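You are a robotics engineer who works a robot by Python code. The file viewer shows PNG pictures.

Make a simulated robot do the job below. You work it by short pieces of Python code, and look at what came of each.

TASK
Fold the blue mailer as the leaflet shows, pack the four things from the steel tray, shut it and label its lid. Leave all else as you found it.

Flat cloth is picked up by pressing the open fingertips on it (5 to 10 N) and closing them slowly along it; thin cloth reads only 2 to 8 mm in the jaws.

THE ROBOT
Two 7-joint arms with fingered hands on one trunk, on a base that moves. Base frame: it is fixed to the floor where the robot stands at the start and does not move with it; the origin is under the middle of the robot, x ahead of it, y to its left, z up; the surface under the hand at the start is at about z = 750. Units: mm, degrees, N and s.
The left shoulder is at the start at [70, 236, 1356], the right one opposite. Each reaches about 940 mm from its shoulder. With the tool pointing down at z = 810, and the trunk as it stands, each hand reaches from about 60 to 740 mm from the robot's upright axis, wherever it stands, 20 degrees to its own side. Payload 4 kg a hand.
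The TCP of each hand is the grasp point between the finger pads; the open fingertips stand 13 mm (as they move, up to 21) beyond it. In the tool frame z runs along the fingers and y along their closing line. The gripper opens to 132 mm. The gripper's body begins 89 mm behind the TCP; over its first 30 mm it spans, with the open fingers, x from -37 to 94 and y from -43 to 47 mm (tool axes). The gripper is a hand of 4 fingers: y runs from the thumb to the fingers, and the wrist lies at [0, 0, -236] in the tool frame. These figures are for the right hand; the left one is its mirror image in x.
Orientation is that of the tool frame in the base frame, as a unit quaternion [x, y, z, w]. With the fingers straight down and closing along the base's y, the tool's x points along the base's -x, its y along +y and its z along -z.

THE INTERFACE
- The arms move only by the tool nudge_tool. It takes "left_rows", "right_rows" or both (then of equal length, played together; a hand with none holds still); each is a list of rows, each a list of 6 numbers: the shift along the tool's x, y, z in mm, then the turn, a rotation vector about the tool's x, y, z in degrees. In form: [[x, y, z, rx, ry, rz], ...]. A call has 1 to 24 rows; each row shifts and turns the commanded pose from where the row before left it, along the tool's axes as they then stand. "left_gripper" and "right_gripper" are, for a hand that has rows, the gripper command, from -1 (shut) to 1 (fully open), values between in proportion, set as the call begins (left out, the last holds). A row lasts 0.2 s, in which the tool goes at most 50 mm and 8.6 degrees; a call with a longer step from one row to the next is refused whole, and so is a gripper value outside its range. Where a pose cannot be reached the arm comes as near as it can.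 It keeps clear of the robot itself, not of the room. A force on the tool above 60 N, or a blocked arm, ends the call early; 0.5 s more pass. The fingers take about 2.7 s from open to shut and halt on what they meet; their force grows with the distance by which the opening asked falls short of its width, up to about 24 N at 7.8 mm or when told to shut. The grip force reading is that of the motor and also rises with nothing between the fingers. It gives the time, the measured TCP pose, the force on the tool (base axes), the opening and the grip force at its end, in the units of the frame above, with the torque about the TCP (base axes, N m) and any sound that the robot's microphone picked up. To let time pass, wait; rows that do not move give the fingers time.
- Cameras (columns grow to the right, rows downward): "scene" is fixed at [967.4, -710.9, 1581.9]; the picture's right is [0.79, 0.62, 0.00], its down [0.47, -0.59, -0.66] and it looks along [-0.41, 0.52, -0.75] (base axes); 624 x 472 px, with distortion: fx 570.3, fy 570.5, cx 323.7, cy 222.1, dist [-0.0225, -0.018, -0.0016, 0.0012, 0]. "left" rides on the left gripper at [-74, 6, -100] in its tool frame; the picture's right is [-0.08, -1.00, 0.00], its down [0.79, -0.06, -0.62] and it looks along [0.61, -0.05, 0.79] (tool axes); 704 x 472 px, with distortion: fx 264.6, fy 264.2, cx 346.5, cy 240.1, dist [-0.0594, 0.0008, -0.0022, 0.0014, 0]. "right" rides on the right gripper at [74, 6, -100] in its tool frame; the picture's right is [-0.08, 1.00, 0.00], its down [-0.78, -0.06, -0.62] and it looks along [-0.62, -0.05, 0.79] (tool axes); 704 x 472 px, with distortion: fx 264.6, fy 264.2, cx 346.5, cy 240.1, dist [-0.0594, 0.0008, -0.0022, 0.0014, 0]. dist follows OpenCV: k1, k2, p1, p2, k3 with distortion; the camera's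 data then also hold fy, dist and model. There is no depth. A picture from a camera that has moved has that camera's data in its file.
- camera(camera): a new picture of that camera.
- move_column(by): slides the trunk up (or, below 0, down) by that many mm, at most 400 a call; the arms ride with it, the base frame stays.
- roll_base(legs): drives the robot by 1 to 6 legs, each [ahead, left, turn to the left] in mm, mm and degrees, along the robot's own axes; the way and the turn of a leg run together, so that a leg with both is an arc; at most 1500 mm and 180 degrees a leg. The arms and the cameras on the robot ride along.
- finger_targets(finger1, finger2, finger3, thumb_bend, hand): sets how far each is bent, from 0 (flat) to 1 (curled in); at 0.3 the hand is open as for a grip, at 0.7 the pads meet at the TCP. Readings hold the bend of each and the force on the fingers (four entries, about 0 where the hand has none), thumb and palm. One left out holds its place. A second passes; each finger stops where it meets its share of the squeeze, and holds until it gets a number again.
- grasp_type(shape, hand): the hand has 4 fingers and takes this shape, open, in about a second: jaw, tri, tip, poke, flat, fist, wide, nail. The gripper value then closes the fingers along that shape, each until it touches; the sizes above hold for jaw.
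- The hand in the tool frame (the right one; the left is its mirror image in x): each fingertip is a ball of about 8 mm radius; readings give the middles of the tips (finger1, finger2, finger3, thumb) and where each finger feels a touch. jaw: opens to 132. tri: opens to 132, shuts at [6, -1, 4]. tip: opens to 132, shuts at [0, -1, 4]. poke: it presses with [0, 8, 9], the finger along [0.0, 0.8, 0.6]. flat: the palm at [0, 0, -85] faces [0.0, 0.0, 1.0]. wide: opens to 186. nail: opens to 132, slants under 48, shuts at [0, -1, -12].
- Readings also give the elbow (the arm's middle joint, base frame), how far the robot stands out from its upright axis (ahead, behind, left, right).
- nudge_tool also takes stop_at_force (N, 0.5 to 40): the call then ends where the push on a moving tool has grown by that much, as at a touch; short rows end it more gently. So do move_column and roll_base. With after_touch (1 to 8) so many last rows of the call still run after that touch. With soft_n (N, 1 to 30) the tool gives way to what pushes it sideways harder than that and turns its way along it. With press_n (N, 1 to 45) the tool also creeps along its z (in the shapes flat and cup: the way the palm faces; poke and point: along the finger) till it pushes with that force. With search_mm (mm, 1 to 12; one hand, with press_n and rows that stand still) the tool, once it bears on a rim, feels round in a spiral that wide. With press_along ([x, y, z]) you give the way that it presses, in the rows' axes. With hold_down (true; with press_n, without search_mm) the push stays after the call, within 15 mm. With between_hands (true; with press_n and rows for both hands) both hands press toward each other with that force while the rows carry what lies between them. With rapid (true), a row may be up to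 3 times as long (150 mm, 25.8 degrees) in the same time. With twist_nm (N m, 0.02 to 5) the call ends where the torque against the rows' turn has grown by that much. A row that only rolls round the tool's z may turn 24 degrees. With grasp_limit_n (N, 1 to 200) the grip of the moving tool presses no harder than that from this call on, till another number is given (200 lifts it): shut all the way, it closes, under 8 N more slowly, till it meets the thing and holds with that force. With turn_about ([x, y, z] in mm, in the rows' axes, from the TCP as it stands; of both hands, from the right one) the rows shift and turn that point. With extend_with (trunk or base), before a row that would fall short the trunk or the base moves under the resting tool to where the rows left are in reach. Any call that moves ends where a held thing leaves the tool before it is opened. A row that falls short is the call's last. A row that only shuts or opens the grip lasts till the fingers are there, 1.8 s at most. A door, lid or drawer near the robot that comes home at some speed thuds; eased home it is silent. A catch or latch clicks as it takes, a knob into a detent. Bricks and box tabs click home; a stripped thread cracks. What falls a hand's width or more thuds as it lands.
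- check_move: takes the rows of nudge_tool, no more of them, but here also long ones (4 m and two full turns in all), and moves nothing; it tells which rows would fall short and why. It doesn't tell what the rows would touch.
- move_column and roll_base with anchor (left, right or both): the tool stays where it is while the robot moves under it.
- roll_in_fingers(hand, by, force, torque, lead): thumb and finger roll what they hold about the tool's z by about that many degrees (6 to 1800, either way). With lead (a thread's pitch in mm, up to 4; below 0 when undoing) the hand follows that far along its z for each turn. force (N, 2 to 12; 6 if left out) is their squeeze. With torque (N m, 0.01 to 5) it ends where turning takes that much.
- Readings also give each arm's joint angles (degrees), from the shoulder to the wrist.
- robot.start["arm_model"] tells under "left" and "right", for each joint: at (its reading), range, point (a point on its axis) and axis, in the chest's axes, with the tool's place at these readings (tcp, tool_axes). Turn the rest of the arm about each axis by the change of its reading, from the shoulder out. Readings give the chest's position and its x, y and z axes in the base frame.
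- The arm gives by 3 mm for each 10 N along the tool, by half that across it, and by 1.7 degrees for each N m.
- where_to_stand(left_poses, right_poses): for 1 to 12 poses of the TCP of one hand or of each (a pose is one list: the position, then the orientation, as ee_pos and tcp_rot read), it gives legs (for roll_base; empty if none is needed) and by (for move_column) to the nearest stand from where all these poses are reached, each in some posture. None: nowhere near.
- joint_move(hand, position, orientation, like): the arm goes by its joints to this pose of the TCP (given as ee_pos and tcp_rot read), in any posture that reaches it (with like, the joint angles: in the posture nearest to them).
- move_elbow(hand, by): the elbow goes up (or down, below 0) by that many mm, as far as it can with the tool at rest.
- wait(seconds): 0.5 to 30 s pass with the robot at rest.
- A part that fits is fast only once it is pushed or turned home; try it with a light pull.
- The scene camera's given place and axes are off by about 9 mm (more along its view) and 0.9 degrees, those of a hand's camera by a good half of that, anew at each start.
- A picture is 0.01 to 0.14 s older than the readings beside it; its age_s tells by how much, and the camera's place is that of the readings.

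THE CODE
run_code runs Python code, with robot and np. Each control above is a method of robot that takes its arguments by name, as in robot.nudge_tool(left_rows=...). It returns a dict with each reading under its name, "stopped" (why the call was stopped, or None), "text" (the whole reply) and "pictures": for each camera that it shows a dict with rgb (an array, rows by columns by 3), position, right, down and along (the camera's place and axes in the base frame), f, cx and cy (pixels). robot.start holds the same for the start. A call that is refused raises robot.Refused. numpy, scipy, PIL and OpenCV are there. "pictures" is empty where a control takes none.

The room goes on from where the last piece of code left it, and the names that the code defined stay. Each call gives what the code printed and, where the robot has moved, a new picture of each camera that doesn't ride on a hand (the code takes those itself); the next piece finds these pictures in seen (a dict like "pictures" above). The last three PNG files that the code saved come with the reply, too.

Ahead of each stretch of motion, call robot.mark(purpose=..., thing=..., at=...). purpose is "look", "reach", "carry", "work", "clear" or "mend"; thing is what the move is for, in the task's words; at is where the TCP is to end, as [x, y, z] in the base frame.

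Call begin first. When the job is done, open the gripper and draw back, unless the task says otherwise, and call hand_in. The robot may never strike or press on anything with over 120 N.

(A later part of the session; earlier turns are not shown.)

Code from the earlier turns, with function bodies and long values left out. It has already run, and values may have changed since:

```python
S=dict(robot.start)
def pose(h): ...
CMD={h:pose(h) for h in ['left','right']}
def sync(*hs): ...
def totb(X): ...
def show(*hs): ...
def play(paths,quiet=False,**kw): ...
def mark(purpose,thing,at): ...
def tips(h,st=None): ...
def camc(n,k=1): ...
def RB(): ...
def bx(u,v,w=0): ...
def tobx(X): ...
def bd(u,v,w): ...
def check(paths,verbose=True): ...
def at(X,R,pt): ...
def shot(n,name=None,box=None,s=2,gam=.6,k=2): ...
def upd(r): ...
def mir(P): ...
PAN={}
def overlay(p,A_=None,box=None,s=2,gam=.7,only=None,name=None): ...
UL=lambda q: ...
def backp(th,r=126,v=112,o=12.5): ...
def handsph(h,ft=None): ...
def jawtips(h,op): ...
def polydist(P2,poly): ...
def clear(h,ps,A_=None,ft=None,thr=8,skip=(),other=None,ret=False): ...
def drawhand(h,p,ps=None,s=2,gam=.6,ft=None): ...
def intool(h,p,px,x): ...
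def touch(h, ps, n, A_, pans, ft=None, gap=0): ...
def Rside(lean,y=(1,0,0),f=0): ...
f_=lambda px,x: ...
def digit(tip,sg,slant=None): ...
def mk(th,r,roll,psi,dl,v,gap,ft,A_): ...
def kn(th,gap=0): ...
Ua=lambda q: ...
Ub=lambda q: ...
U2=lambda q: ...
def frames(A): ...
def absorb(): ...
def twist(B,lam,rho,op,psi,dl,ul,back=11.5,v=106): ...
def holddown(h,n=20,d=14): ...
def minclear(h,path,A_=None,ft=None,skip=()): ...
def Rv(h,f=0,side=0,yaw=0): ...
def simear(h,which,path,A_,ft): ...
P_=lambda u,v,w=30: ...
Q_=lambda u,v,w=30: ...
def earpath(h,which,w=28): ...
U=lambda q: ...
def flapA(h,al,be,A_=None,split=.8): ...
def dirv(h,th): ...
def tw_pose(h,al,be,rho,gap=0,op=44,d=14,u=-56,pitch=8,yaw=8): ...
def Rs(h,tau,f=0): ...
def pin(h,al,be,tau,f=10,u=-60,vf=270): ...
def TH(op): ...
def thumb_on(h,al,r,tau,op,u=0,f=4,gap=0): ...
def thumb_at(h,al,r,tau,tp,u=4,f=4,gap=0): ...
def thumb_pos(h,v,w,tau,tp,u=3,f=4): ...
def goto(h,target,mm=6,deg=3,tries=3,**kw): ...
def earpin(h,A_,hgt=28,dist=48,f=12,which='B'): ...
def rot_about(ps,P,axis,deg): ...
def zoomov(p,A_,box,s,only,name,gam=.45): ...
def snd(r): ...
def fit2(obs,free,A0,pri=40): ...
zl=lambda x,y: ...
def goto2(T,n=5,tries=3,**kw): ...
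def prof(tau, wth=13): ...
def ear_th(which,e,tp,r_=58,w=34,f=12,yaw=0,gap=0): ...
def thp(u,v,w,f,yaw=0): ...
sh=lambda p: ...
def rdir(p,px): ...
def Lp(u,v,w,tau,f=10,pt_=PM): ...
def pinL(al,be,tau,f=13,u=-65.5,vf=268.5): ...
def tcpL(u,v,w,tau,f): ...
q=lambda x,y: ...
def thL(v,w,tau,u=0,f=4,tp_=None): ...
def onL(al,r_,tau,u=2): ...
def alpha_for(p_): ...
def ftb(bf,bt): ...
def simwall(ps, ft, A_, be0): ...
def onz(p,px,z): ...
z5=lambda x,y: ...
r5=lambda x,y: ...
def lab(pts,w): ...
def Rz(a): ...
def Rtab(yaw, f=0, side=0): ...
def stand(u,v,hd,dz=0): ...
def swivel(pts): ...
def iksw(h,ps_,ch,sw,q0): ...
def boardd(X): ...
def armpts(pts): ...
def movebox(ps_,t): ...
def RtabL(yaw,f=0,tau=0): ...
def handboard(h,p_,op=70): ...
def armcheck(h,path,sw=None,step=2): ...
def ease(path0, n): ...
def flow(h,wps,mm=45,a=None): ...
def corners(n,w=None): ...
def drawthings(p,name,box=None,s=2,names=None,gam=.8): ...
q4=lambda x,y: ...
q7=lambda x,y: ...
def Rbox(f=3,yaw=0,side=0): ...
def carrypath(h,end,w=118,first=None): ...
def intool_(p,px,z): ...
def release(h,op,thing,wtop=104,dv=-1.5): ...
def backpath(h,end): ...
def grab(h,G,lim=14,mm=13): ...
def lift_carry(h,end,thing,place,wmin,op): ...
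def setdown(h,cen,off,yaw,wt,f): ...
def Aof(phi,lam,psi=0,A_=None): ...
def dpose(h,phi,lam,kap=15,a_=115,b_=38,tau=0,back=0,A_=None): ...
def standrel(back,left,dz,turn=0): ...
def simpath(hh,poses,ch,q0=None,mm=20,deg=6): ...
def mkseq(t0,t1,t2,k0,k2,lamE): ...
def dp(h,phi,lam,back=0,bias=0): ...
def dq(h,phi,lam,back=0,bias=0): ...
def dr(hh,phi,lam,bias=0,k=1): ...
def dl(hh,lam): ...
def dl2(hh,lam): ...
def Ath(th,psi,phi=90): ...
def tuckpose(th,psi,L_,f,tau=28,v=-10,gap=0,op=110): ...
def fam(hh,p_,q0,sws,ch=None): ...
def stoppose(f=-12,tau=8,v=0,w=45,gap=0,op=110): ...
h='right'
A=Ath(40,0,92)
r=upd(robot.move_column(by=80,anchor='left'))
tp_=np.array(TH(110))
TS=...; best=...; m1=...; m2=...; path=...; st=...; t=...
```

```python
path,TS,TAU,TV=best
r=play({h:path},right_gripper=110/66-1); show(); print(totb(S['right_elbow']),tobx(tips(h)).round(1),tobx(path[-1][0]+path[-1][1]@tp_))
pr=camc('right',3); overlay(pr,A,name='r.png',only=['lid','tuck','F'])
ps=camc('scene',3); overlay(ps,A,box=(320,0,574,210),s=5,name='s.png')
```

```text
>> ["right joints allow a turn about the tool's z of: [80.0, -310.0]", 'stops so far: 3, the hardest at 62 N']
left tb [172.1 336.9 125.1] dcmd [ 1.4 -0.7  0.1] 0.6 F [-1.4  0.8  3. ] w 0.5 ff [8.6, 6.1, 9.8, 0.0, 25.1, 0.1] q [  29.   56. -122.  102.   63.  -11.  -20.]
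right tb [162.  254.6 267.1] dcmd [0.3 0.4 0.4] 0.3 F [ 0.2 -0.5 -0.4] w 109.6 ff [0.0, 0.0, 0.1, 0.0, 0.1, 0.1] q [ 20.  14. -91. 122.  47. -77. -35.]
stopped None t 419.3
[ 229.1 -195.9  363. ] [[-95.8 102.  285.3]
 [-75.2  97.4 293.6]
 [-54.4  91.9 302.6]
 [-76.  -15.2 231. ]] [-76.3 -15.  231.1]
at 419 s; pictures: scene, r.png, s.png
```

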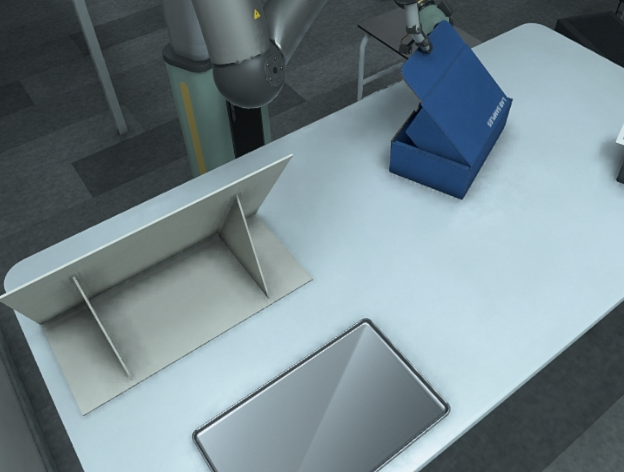

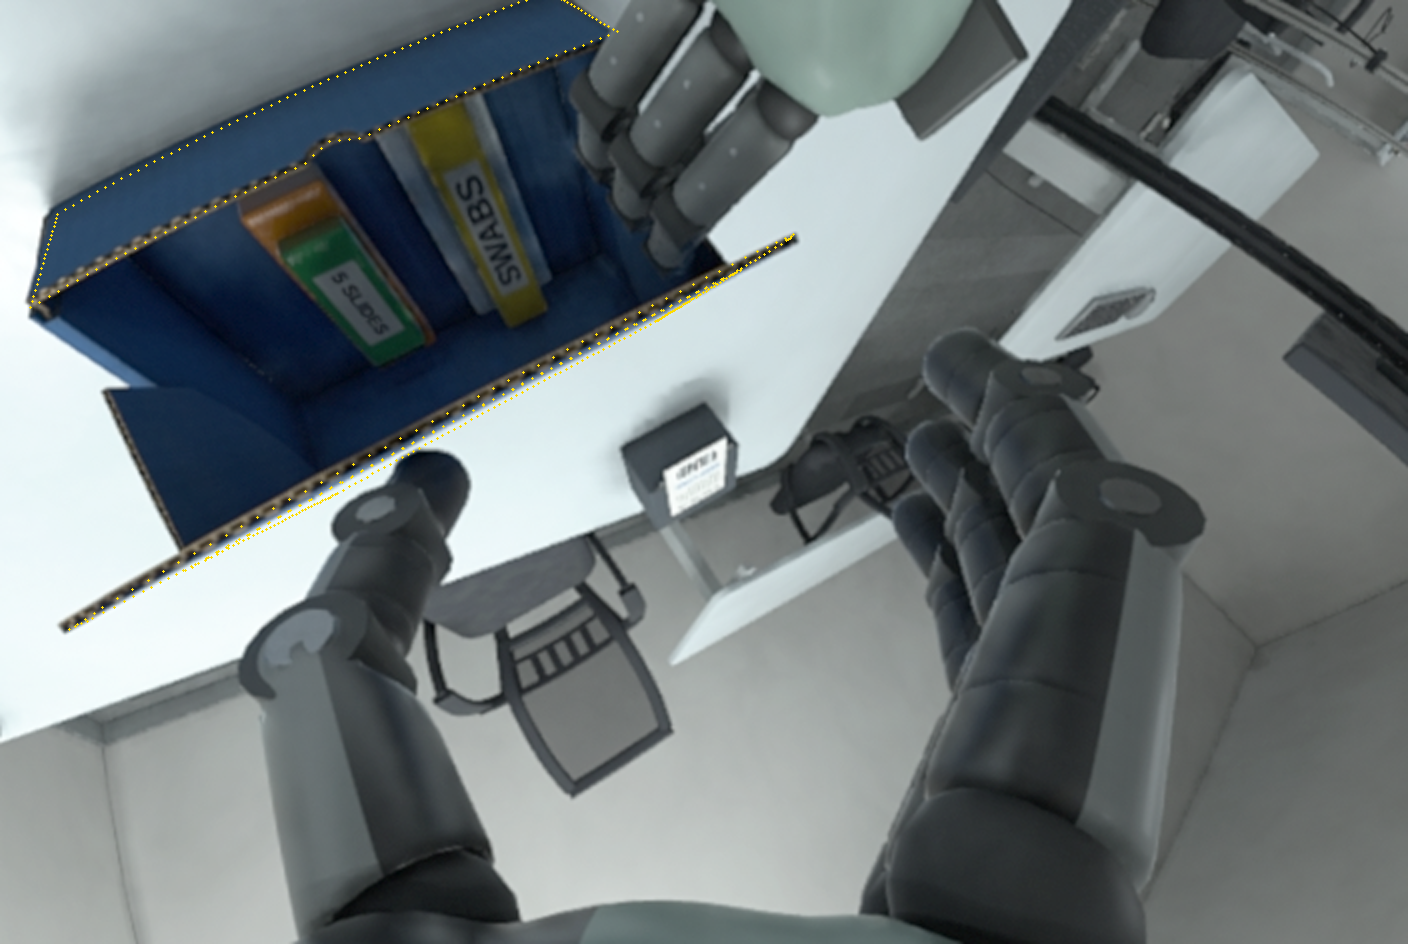

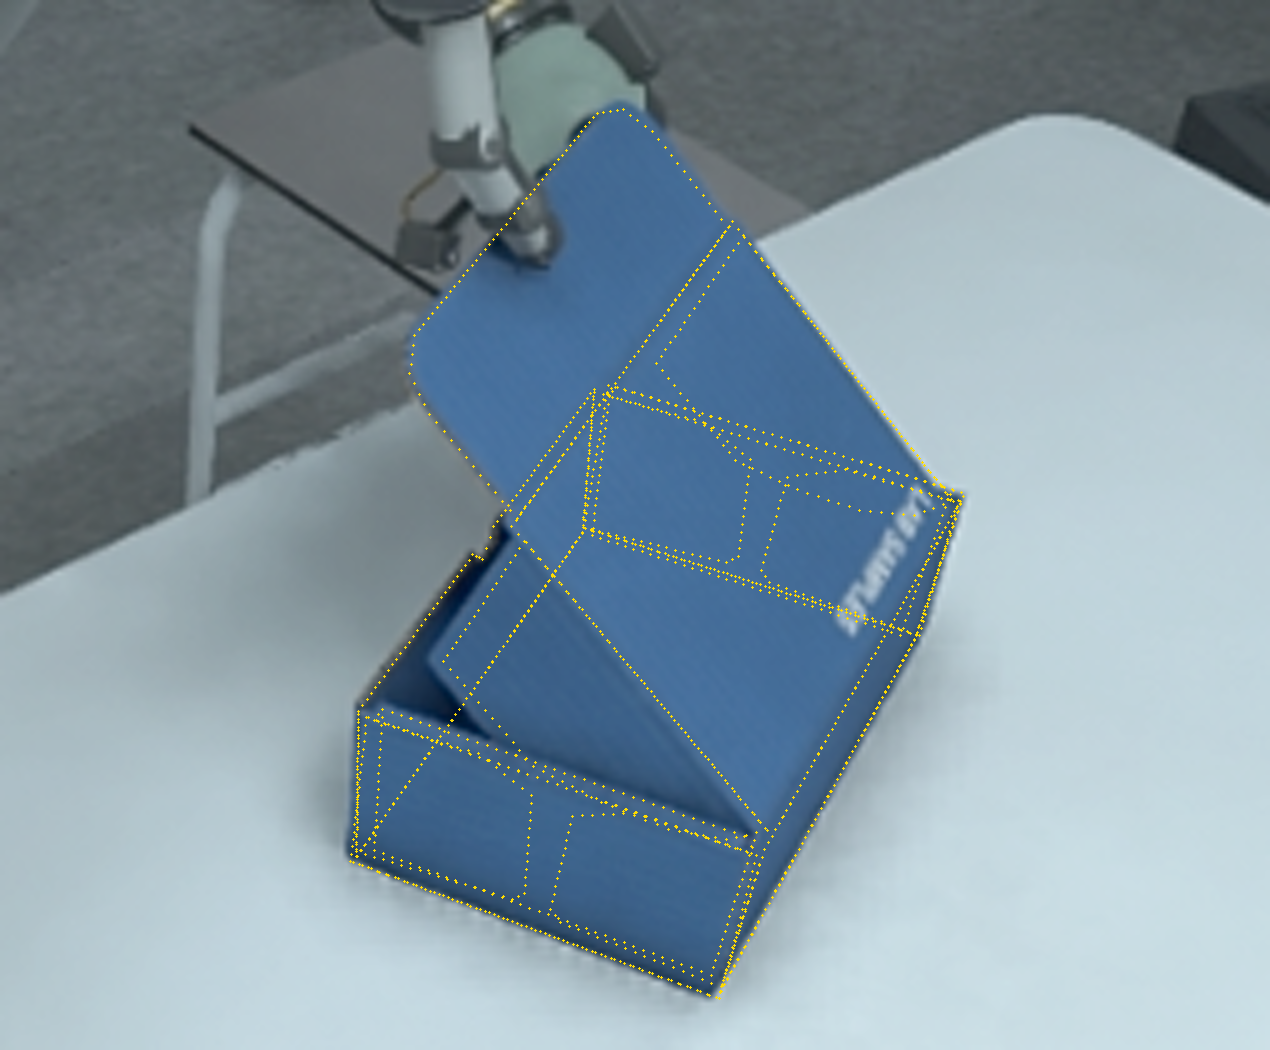

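```python
h='left'; sync(h); a=CMD[h]; zt=a[1][:,2]
rows=[(a[0]-zt*d+bd(0,dv,0),a[1]) for d,dv in ((.3,.3),(.8,1),(2,2),(7,3),(18,3),(34,3))]
OUTL=(bx(-84,196,160),Rs('left',26,52))
path=rows+flow(h,[(a[0]-zt*52+bd(0,14,0),a[1]),OUTL],mm=24,a=rows[-1])
print([clear(h,p_,A,ft=jawtips(h,min(40,6*i)),thr=8,other=('right',pose('right'))) for i,p_ in enumerate(path)])
def travelL(a,f=-12,tau=0):
    SP=stoppose(f,tau,v=-8,w=38,gap=5)
    return flow('left',[(bx(-10,222,150),Rs('left',18,28)),(bx(95,205,130),Rs('left',10,2)),(bx(135,115,85),Rs('left',3,-9)),SP],mm=42,a=a)
p2=travelL(OUTL)
print([round(minclear(h,[p_],A,ft=jawtips(h,min(110,44+7*i)))) for i,p_ in enumerate(p2)])
t=check({h:path+p2},False); print(t[:200])
if t.startswith('every'):
    mark('clear',"the left side flap of the mailer's lid",OUTL[0])
    r=play({h:path},left_gripper=44/66-1,grasp_limit_n=200)
    if r['stopped'] and 'left the tool' in r['stopped']:
        r=play({h:flow(h,[(a[0]-zt*52+bd(0,14,0),a[1]),OUTL],mm=18)},left_gripper=44/66-1)
    show(); print(S.get('right_touch'))
    pl=camc('left',2); overlay(pl,A,name='l.png',only=['lid','tuck','dL','dR','oL','sL','F'])
    ps=camc('scene',3); overlay(ps,A,box=(320,0,574,210),s=5,name='s.png')
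```

```text
['lid:f3D+8 dL:thtip-6', 'lid:f3D+8 dL:thtip-3', 'lid:f3tip+8 dL:thtip+2', 'dL:f3tip+3', 'dL:f3tip+2', '', '', '', '', '']
[53, 55, 55, 54, 49, 43, 39, 39, 35, 30, 25, 19, 15, 11, 6]
every row is in reach
left fingertips at the last pose, as now bent (base frame): [[665.0, 240.0, 786.0], [687.0, 243.0, 781.0], [709.0, 247.0, 776.0], [685.0, 258.0, 783.0]]
>> ["left joints allow a turn about the tool's z of: [160.0, -180.0]", 'stops so far: 3, the hardest at 62 N']
left tb [ 89.8 392.7 159.5] dcmd [-2.8 -2.1 -0.5] 0.3 F [-0.4 -0.6  0.3] w 44.2 ff [0.0, 0.0, 0.0, 0.0, 0.1, 0.0] q [  24.   72. -120.  115.   62.  -11.  -10.]
right tb [161.7 254.6 267.4] dcmd [-0.   0.3  0.7] 0.2 F [-0.   0.1  0.4] w 109.9 ff [0.0, 0.1, 0.0, 0.0, 0.7, 0.1] q [ 20.  14. -91. 123.  48. -78. -35.]
stopped None t 422.9
[None, None, None, [6.0, -72.8, 12.9]]
at 423 s; pictures: scene, l.png, s.png
```

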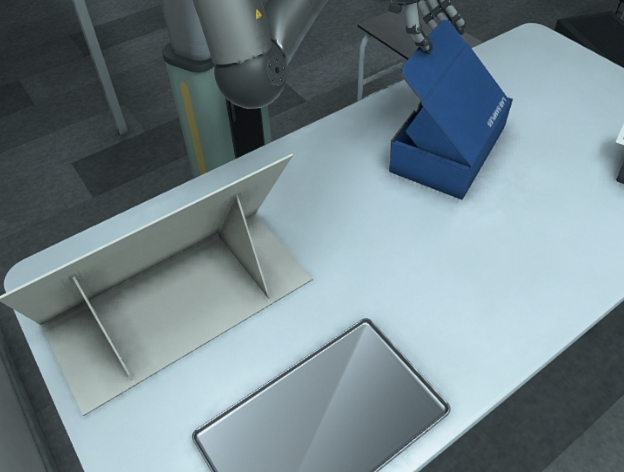

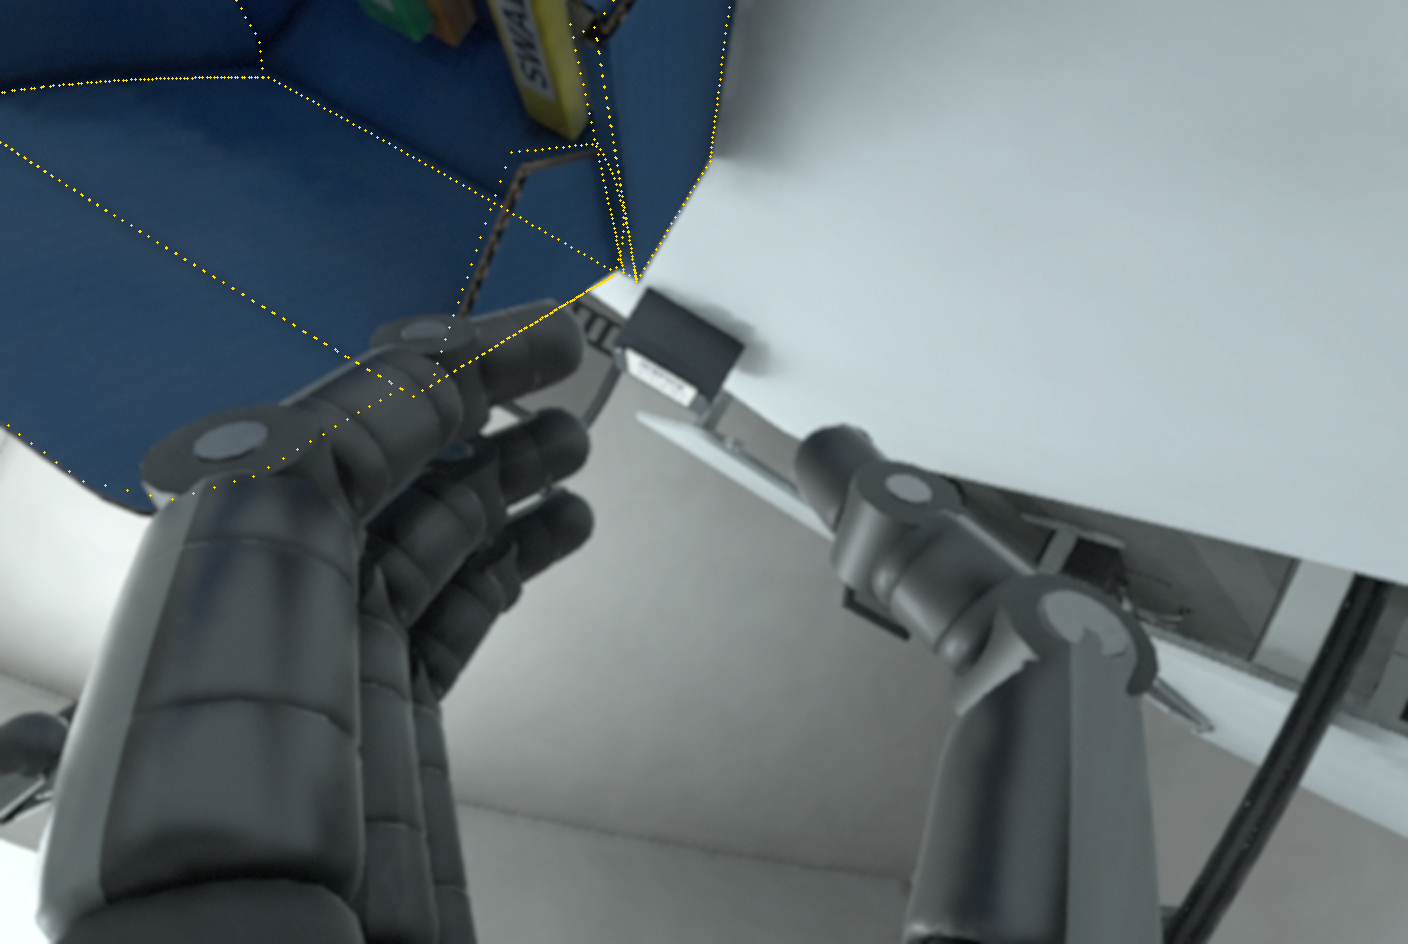

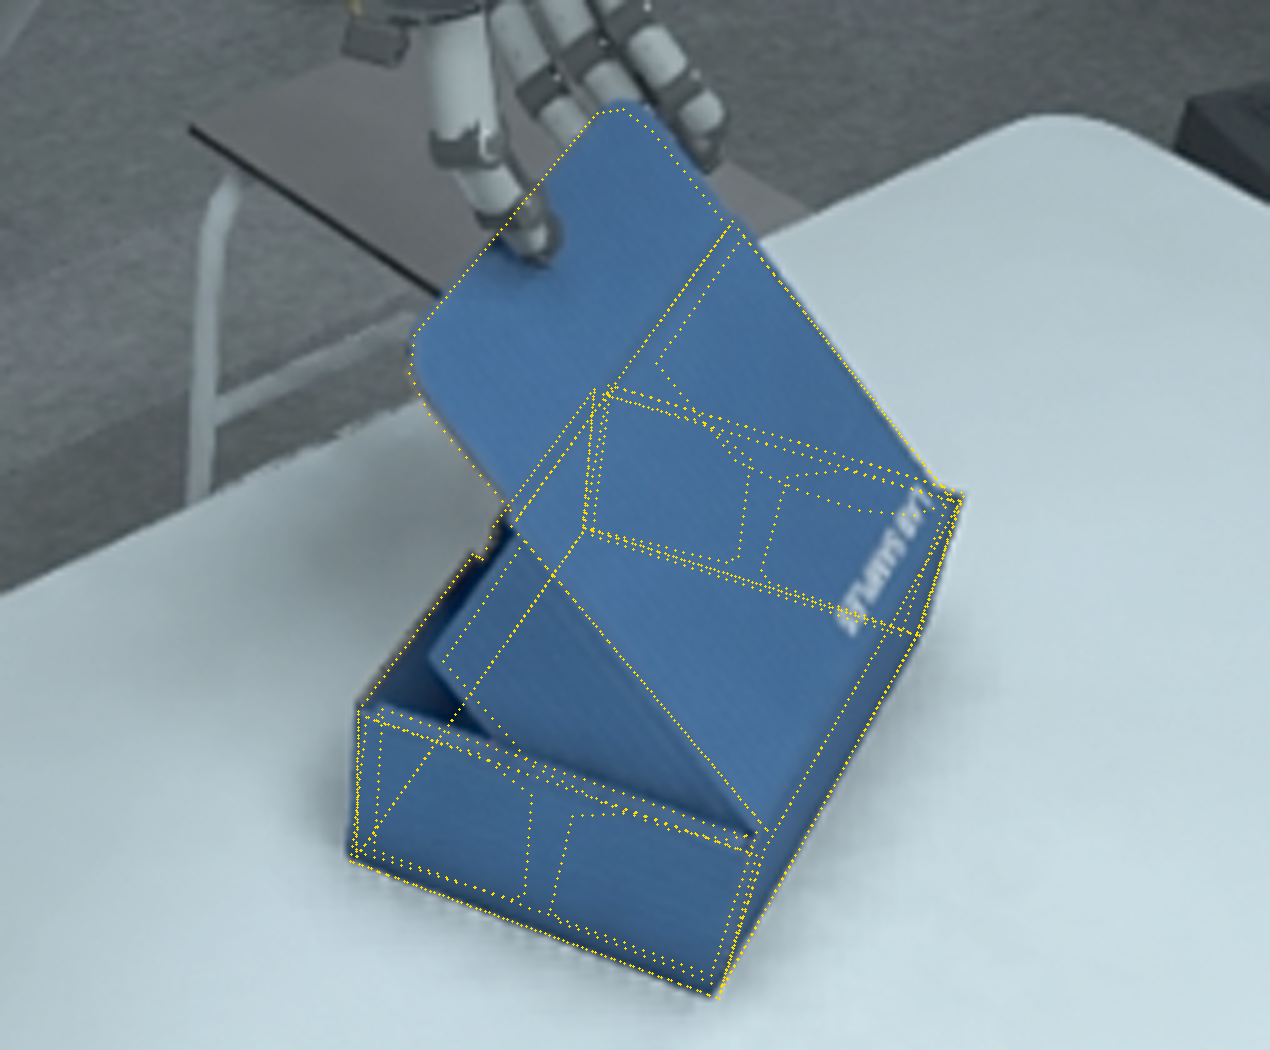

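```python
sync(h); p2=travelL(CMD[h]); A=Ath(42,5,88)
print(check({h:p2},False)[:40])
mark('reach',"the mailer's back wall, to steady it",p2[-1][0])
r=play({h:p2},left_gripper=110/66-1); show(); print(tobx(tips(h)).round(1),S.get('left_touch'),tobx(S['left_elbow']))
pl=camc('left',2); overlay(pl,A,name='l.png',only=['lid','tuck','B','oL','sL'])
ps=camc('scene',3); overlay(ps,A,box=(350,0,604,210),s=5,name='s.png')
```

```text
every row is in reach
left fingertips at
>> ["left joints allow a turn about the tool's z of: [230.0, -210.0]", 'stops so far: 3, the hardest at 62 N']
left tb [338.3 349.3  34.7] dcmd [ 3.1  0.7 -3.4] 0.2 F [ 0.5 -0.4  0. ] w 110.3 ff [0.0, 0.1, 0.0, 0.0, 0.0, 0.1] q [  61.    7. -108.   36.  -65.    6.   33.]
right tb [164.2 253.8 267.1] dcmd [ 2.4 -0.5  0.4] 0.2 F [1.2 0.2 0.8] w 111.0 ff [0.0, 0.0, 0.0, 0.1, 0.8, 0.0] q [ 22.  14. -92. 123.  49. -78. -35.]
stopped None t 426.5
[[ 98.5  -8.6  33.4]
 [120.5  -8.1  29.2]
 [143.8  -7.8  24. ]
 [121.3 118.5  31.1]] None [-28.7 144.3 510.3]
at 427 s; pictures: scene, l.png, s.png
```

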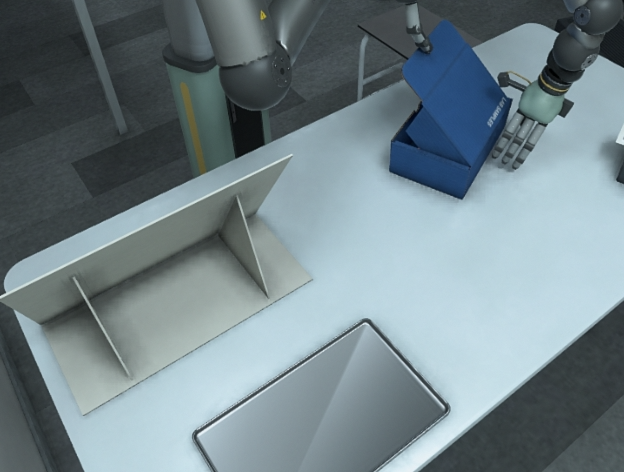

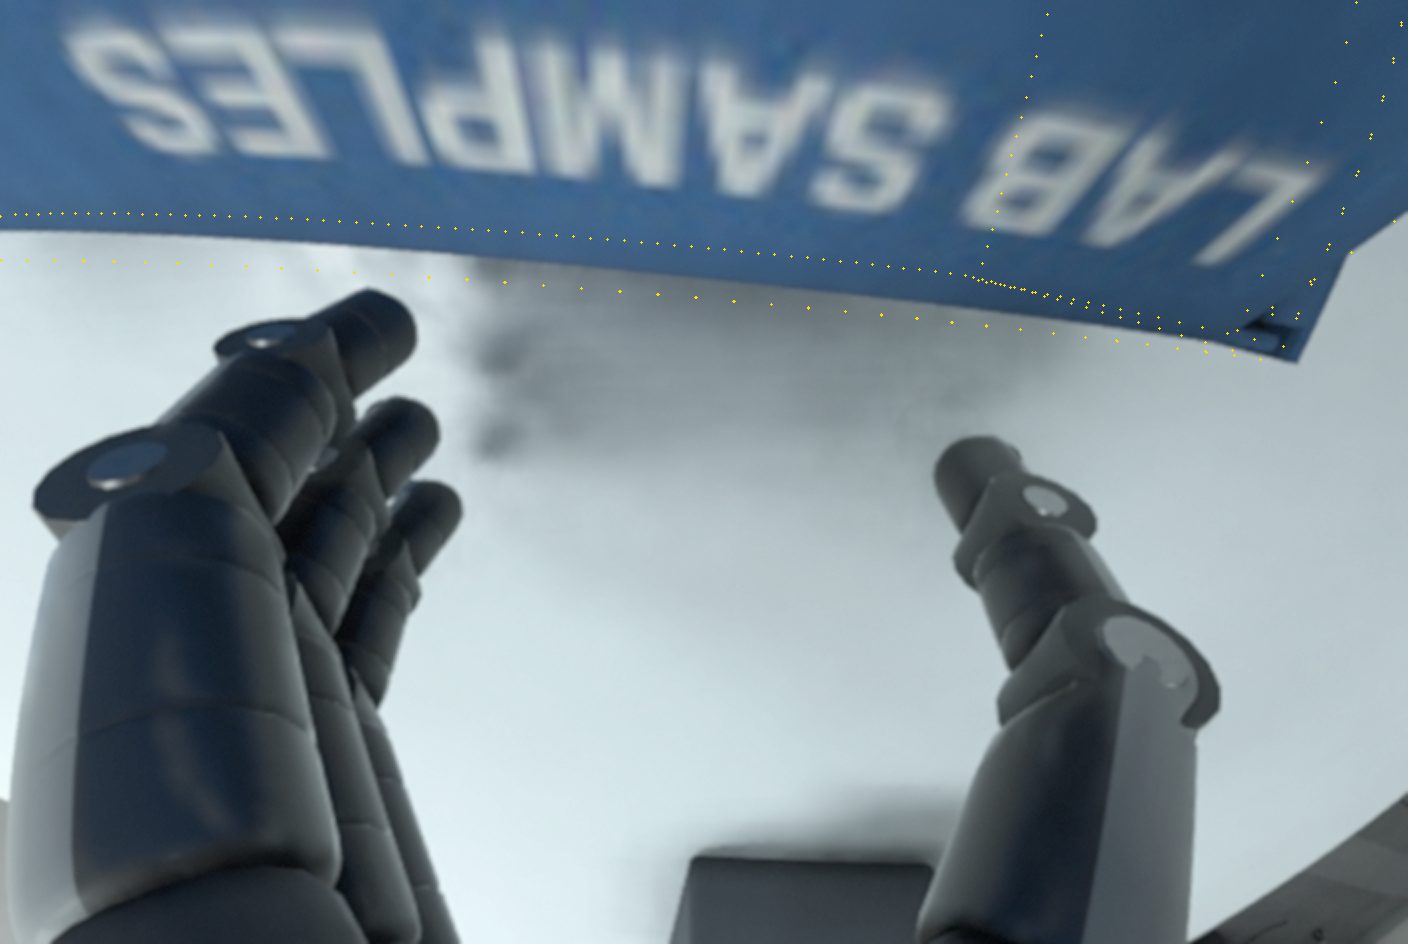

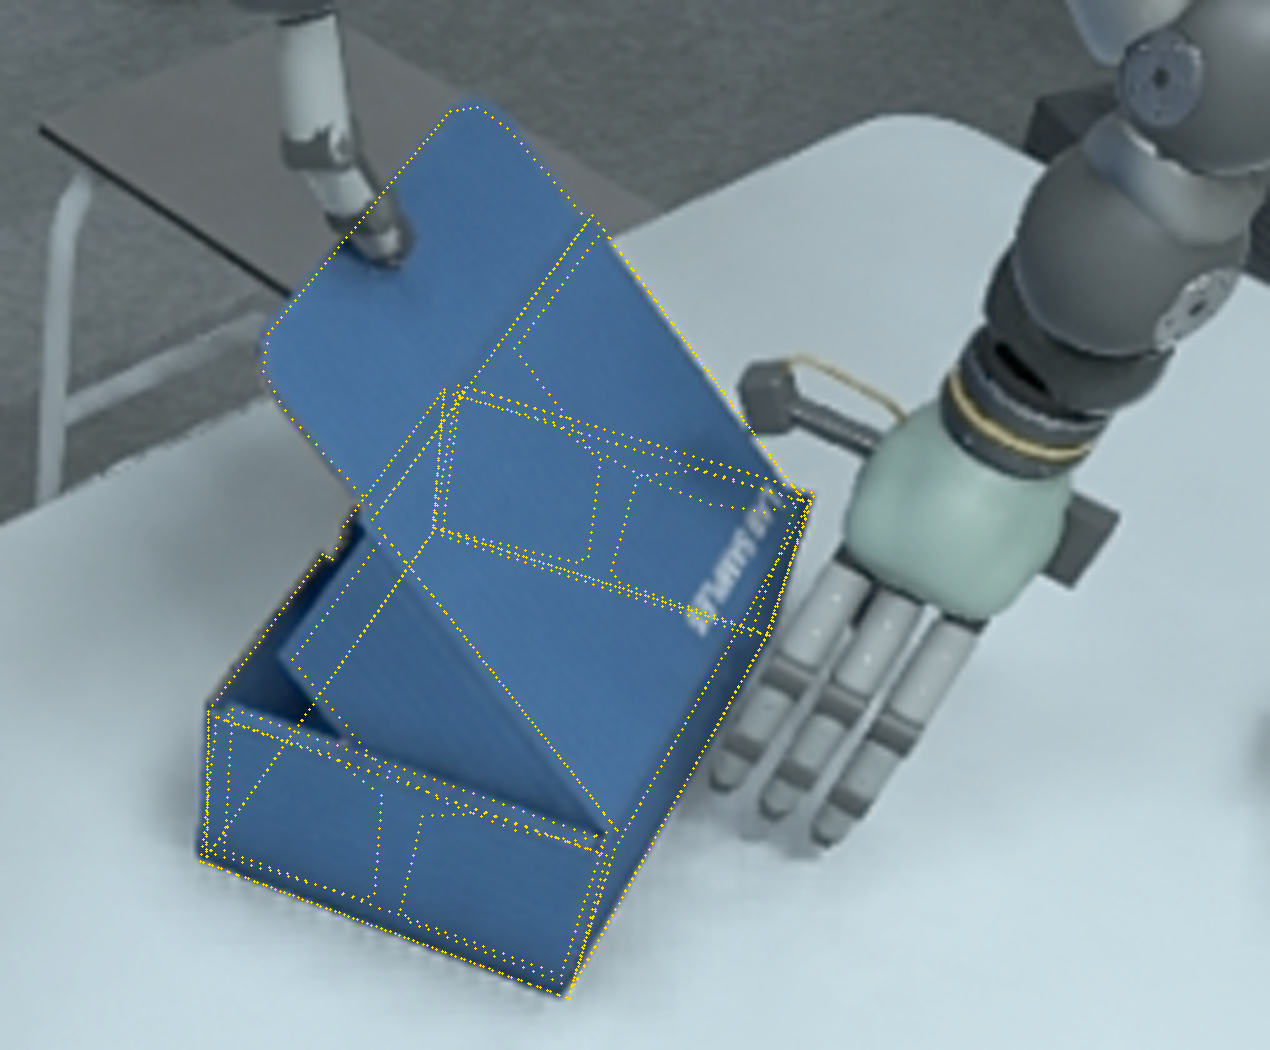

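```python
print(S['right_fingertips'])
sync()
def tk(th,psi,L_,f): return tuckpose(th,psi,L_,f,TAU,TV,gap=1.5)
print(RB().T@(CMD['right'][0]-tk(42,5,64,26)[0]))
def Lof(psi,th=42): return 64-(psi-5+42-th)*0.165
def fof(psi,th=42): return 26+(psi-5+42-th)*.075
pR=[tk(42.3,psi,Lof(psi),fof(psi)) for psi in (9,15,21,27,33,39)]
a=CMD['left']; pL=[(a[0]+bd(-7.5,0,2)*min(1,i/3),a[1]) for i in range(1,7)]
mark('work',"the tuck flap of the mailer's lid",tk(21,104,44,35)[0])
r=play({'right':pR,'left':pL}); show(); print(tobx(tips('right'))[3],S.get('right_touch'),S.get('left_touch'),RB().T@np.array(S['right_contact_force']))
Ac=Ath(42,39,88)
pr=camc('right',2); overlay(pr,Ac,name='r.png',only=['lid','tuck','F','dR'])
ps=camc('scene',3); overlay(ps,Ac,box=(350,0,604,210),s=5,name='s.png')
```

```text
[[23.2, 63.0, 6.1], [0.5, 63.2, 6.5], [-22.8, 63.0, 6.1], [0.0, -65.6, 4.0]]
[ 3.4 -1.5 -0.2]
>> ["left joints allow a turn about the tool's z of: [230.0, -230.0]", "right joints allow a turn about the tool's z of: [180.0, -320.0]", 'stops so far: 3, the hardest at 62 N']
left tb [331.5 345.1  36.6] dcmd [-0.  -1.2 -0.1] 0.0 F [-0.6  0.  -0.5] w 110.3 ff [0.1, 0.0, 0.0, 0.0, 0.0, 0.0] q [  62.    9. -107.   41.  -65.    4.   34.]
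right tb [147.8 247.2 236.6] dcmd [-0.8 -1.3  1.6] 0.2 F [0.3 0.3 1.2] w 110.0 ff [0.0, 0.1, 0.0, 0.1, 1.5, 0.1] q [  31.   12. -109.  118.   61.  -75.  -29.]
stopped None t 428.2
[-93.1 -15.2 202.7] [None, None, None, [6.0, -71.4, 13.1]] None [0.4 0.1 1.2]
at 428 s; pictures: scene, r.png, s.png
```

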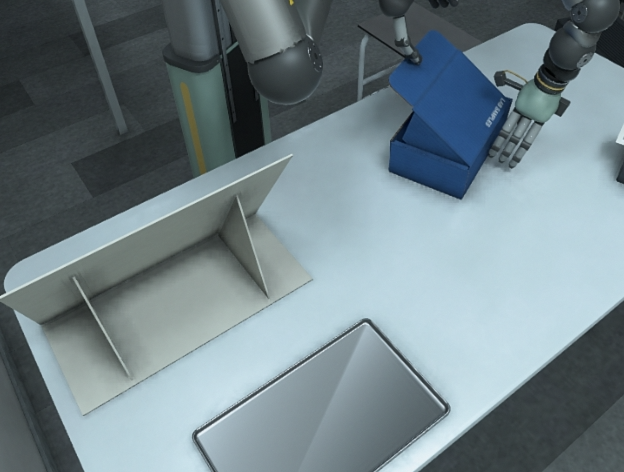

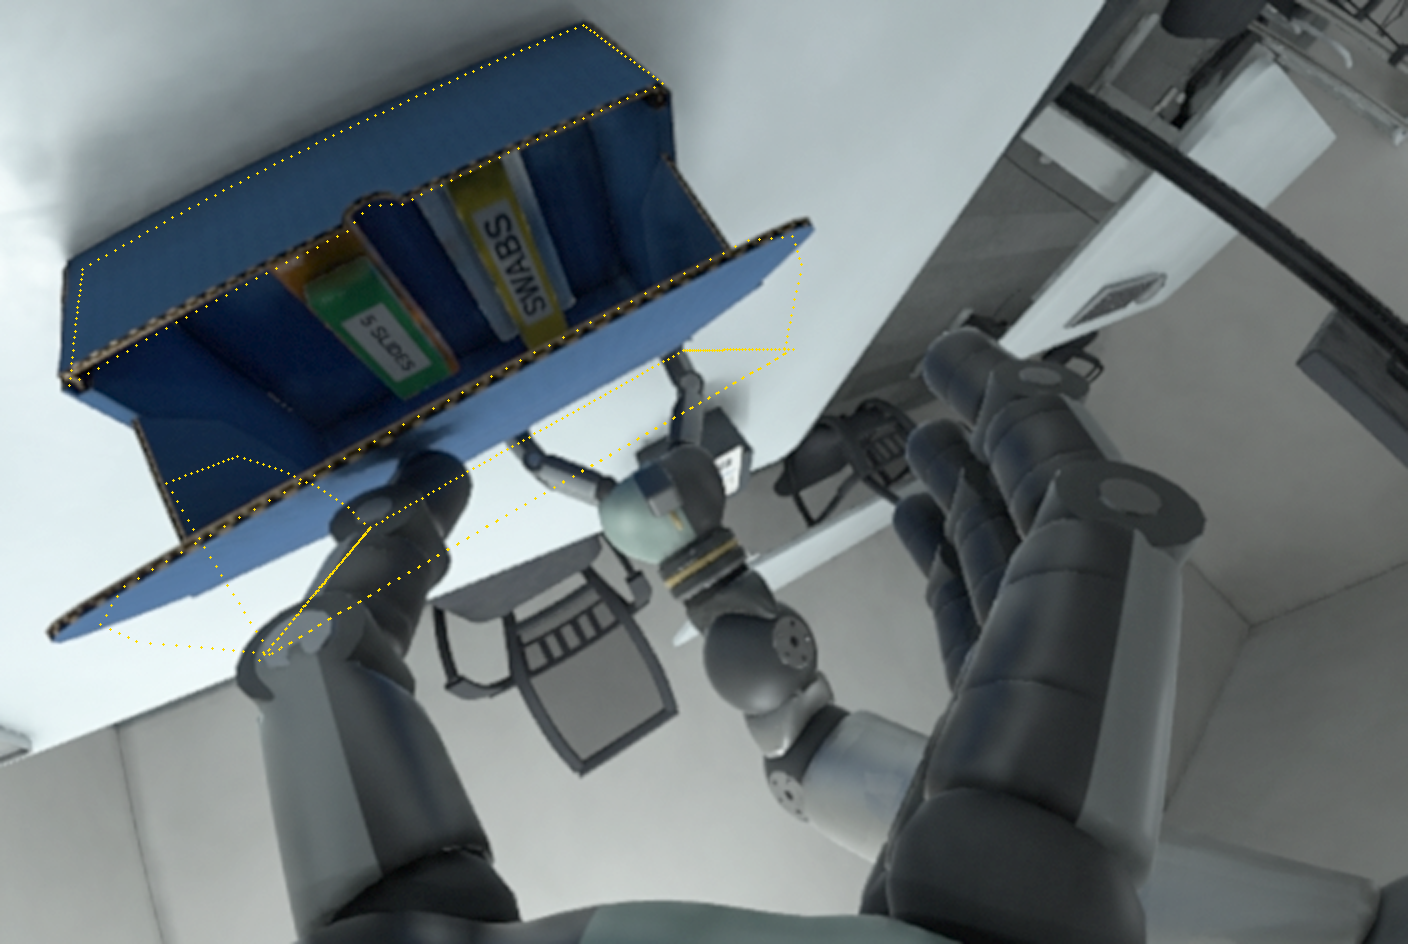

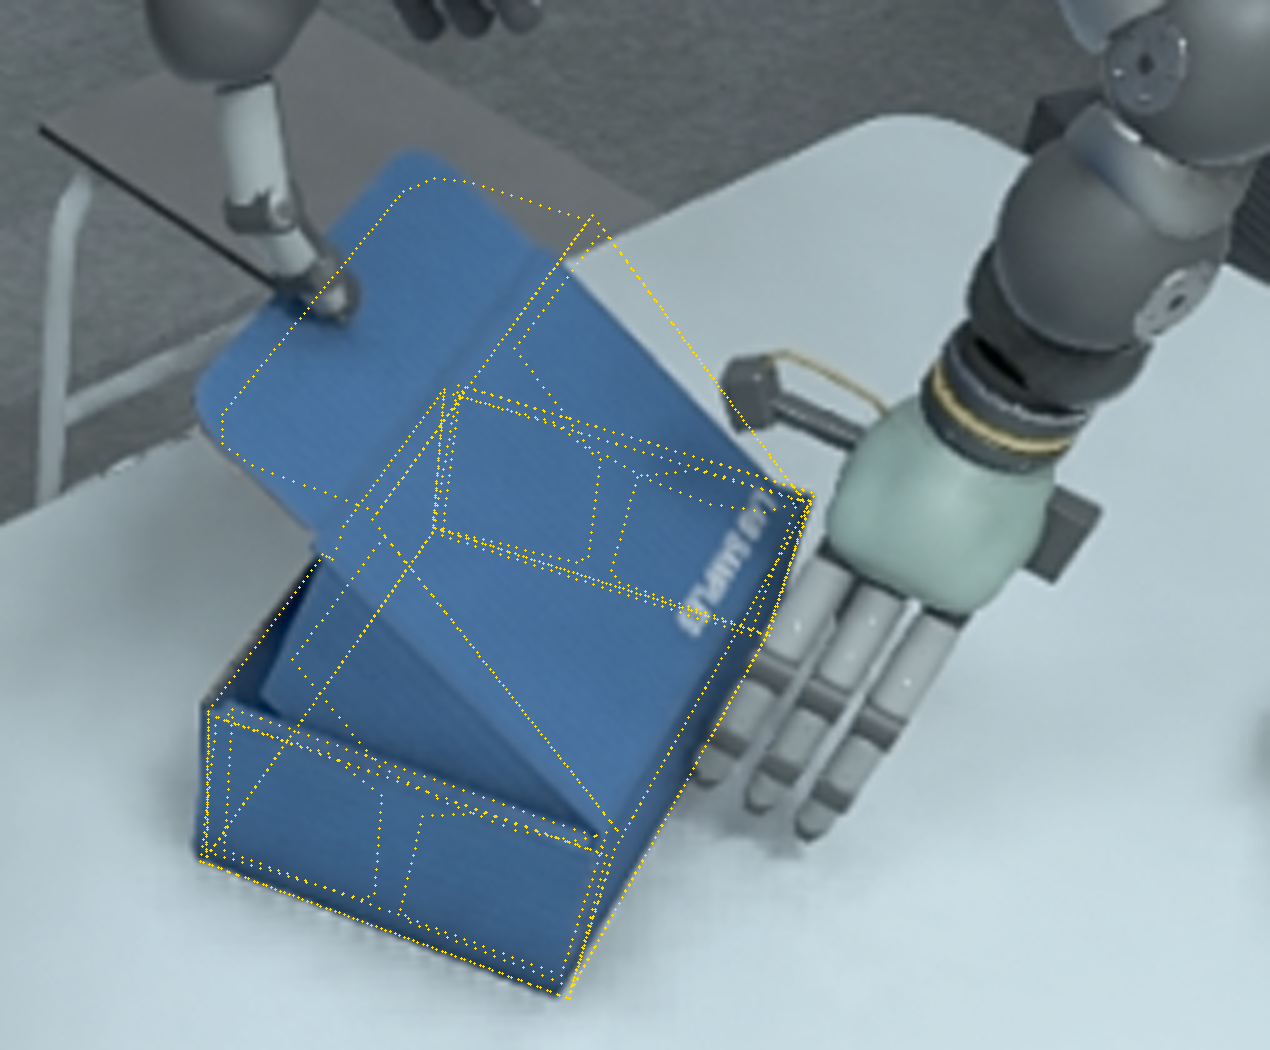

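```python
for n,(par,poly,h0,ax) in PAN.items(): print(n,par,np.round(poly,1).tolist(),h0,ax)
print(A)
show()
ps_=shot('scene','scene.png',box=(330,0,624,230),s=4,gam=.7)
pr_=shot('right'); pl_=shot('left')
```

```text
base None [[-79.0, -126.7], [-79.0, 126.7], [79.0, 126.7], [79.0, -126.7]] [0. 0.] [0. 1.]
F base [[-79.0, -123.2], [-155.6, -123.2], [-155.6, -11.0], [-146.0, 0.0], [-155.6, 11.0], [-155.6, 123.2], [-79.0, 123.2]] [-79.   0.] [0. 1.]
B base [[79.0, -123.2], [158.0, -123.2], [158.0, 123.2], [79.0, 123.2]] [79.  0.] [ 0. -1.]
lid B [[158.0, -115.0], [313.0, -115.0], [313.0, 115.0], [158.0, 115.0]] [158.   0.] [ 0. -1.]
tuck lid [[313.0, -110.0], [363.0, -110.0], [378.0, -104.0], [385.5, -88.0], [385.5, 88.0], [378.0, 104.0], [363.0, 110.0], [313.0, 110.0]] [313.   0.] [ 0. -1.]
eFL F [[-82.0, 123.2], [-82.0, 192.0], [-87.0, 197.0], [-138.5, 197.0], [-151.5, 174.0], [-154.0, 123.2]] [  0.  123.2] [1. 0.]
eBL B [[82.0, 123.2], [82.0, 192.0], [87.0, 197.0], [138.5, 197.0], [151.5, 174.0], [154.0, 123.2]] [  0.  123.2] [1. 0.]
dL lid [[161.0, 115.0], [164.0, 133.0], [178.0, 152.0], [200.0, 169.0], [226.0, 183.7], [281.0, 183.7], [305.5, 115.0]] [  0. 115.] [1. 0.]
oL base [[-80.0, 126.7], [-80.0, 204.7], [80.0, 204.7], [80.0, 126.7]] [  0.  126.7] [1. 0.]
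sL oL [[-76.6, 204.7], [-76.6, 212.2], [76.6, 212.2], [76.6, 204.7]] [  0.  204.7] [1. 0.]
iL sL [[-76.6, 212.2], [-73.2, 287.2], [73.2, 287.2], [76.6, 212.2]] [  0.  212.2] [1. 0.]
eFR F [[-82.0, -123.2], [-82.0, -192.0], [-87.0, -197.0], [-138.5, -197.0], [-151.5, -174.0], [-154.0, -123.2]] [   0.  -123.2] [-1.  0.]
eBR B [[82.0, -123.2], [82.0, -192.0], [87.0, -197.0], [138.5, -197.0], [151.5, -174.0], [154.0, -123.2]] [   0.  -123.2] [-1.  0.]
dR lid [[161.0, -115.0], [164.0, -133.0], [178.0, -152.0], [200.0, -169.0], [226.0, -183.7], [281.0, -183.7], [305.5, -115.0]] [   0. -115.] [-1.  0.]
oR base [[-80.0, -126.7], [-80.0, -204.7], [80.0, -204.7], [80.0, -126.7]] [   0.  -126.7] [-1.  0.]
sR oR [[-76.6, -204.7], [-76.6, -212.2], [76.6, -212.2], [76.6, -204.7]] [   0.  -204.7] [-1.  0.]
iR sR [[-76.6, -212.2], [-73.2, -287.2], [73.2, -287.2], [76.6, -212.2]] [   0.  -212.2] [-1.  0.]
{'base': 0.0, 'F': np.float64(85.50129348204544), 'B': 88, 'lid': 50, 'tuck': 5, 'eFL': 90, 'eBL': 90, 'dL': 88, 'oL': 90, 'sL': 90, 'iL': 90, 'eFR': 90, 'eBR': 90, 'dR': 88, 'oR': 90, 'sR': 90, 'iR': 90, 'pitch': 0, 'du': 0.0, 'dv': 0.0, 'dyaw': 0.0, 'pu': -42.0, 'roll': 0.0, 'dw': 0.0}
left tb [331.5 345.1  36.6] dcmd [-0.  -1.2 -0.1] 0.0 F [-0.6  0.  -0.5] w 110.3 ff [0.1, 0.0, 0.0, 0.0, 0.0, 0.0] q [  62.    9. -107.   41.  -65.    4.   34.]
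right tb [147.8 247.2 236.6] dcmd [-0.8 -1.3  1.6] 0.2 F [0.3 0.3 1.2] w 110.0 ff [0.0, 0.1, 0.0, 0.1, 1.5, 0.1] q [  31.   12. -109.  118.   61.  -75.  -29.]
stopped None t 428.2
at 428 s; pictures: scene.png, right.png, left.png
```

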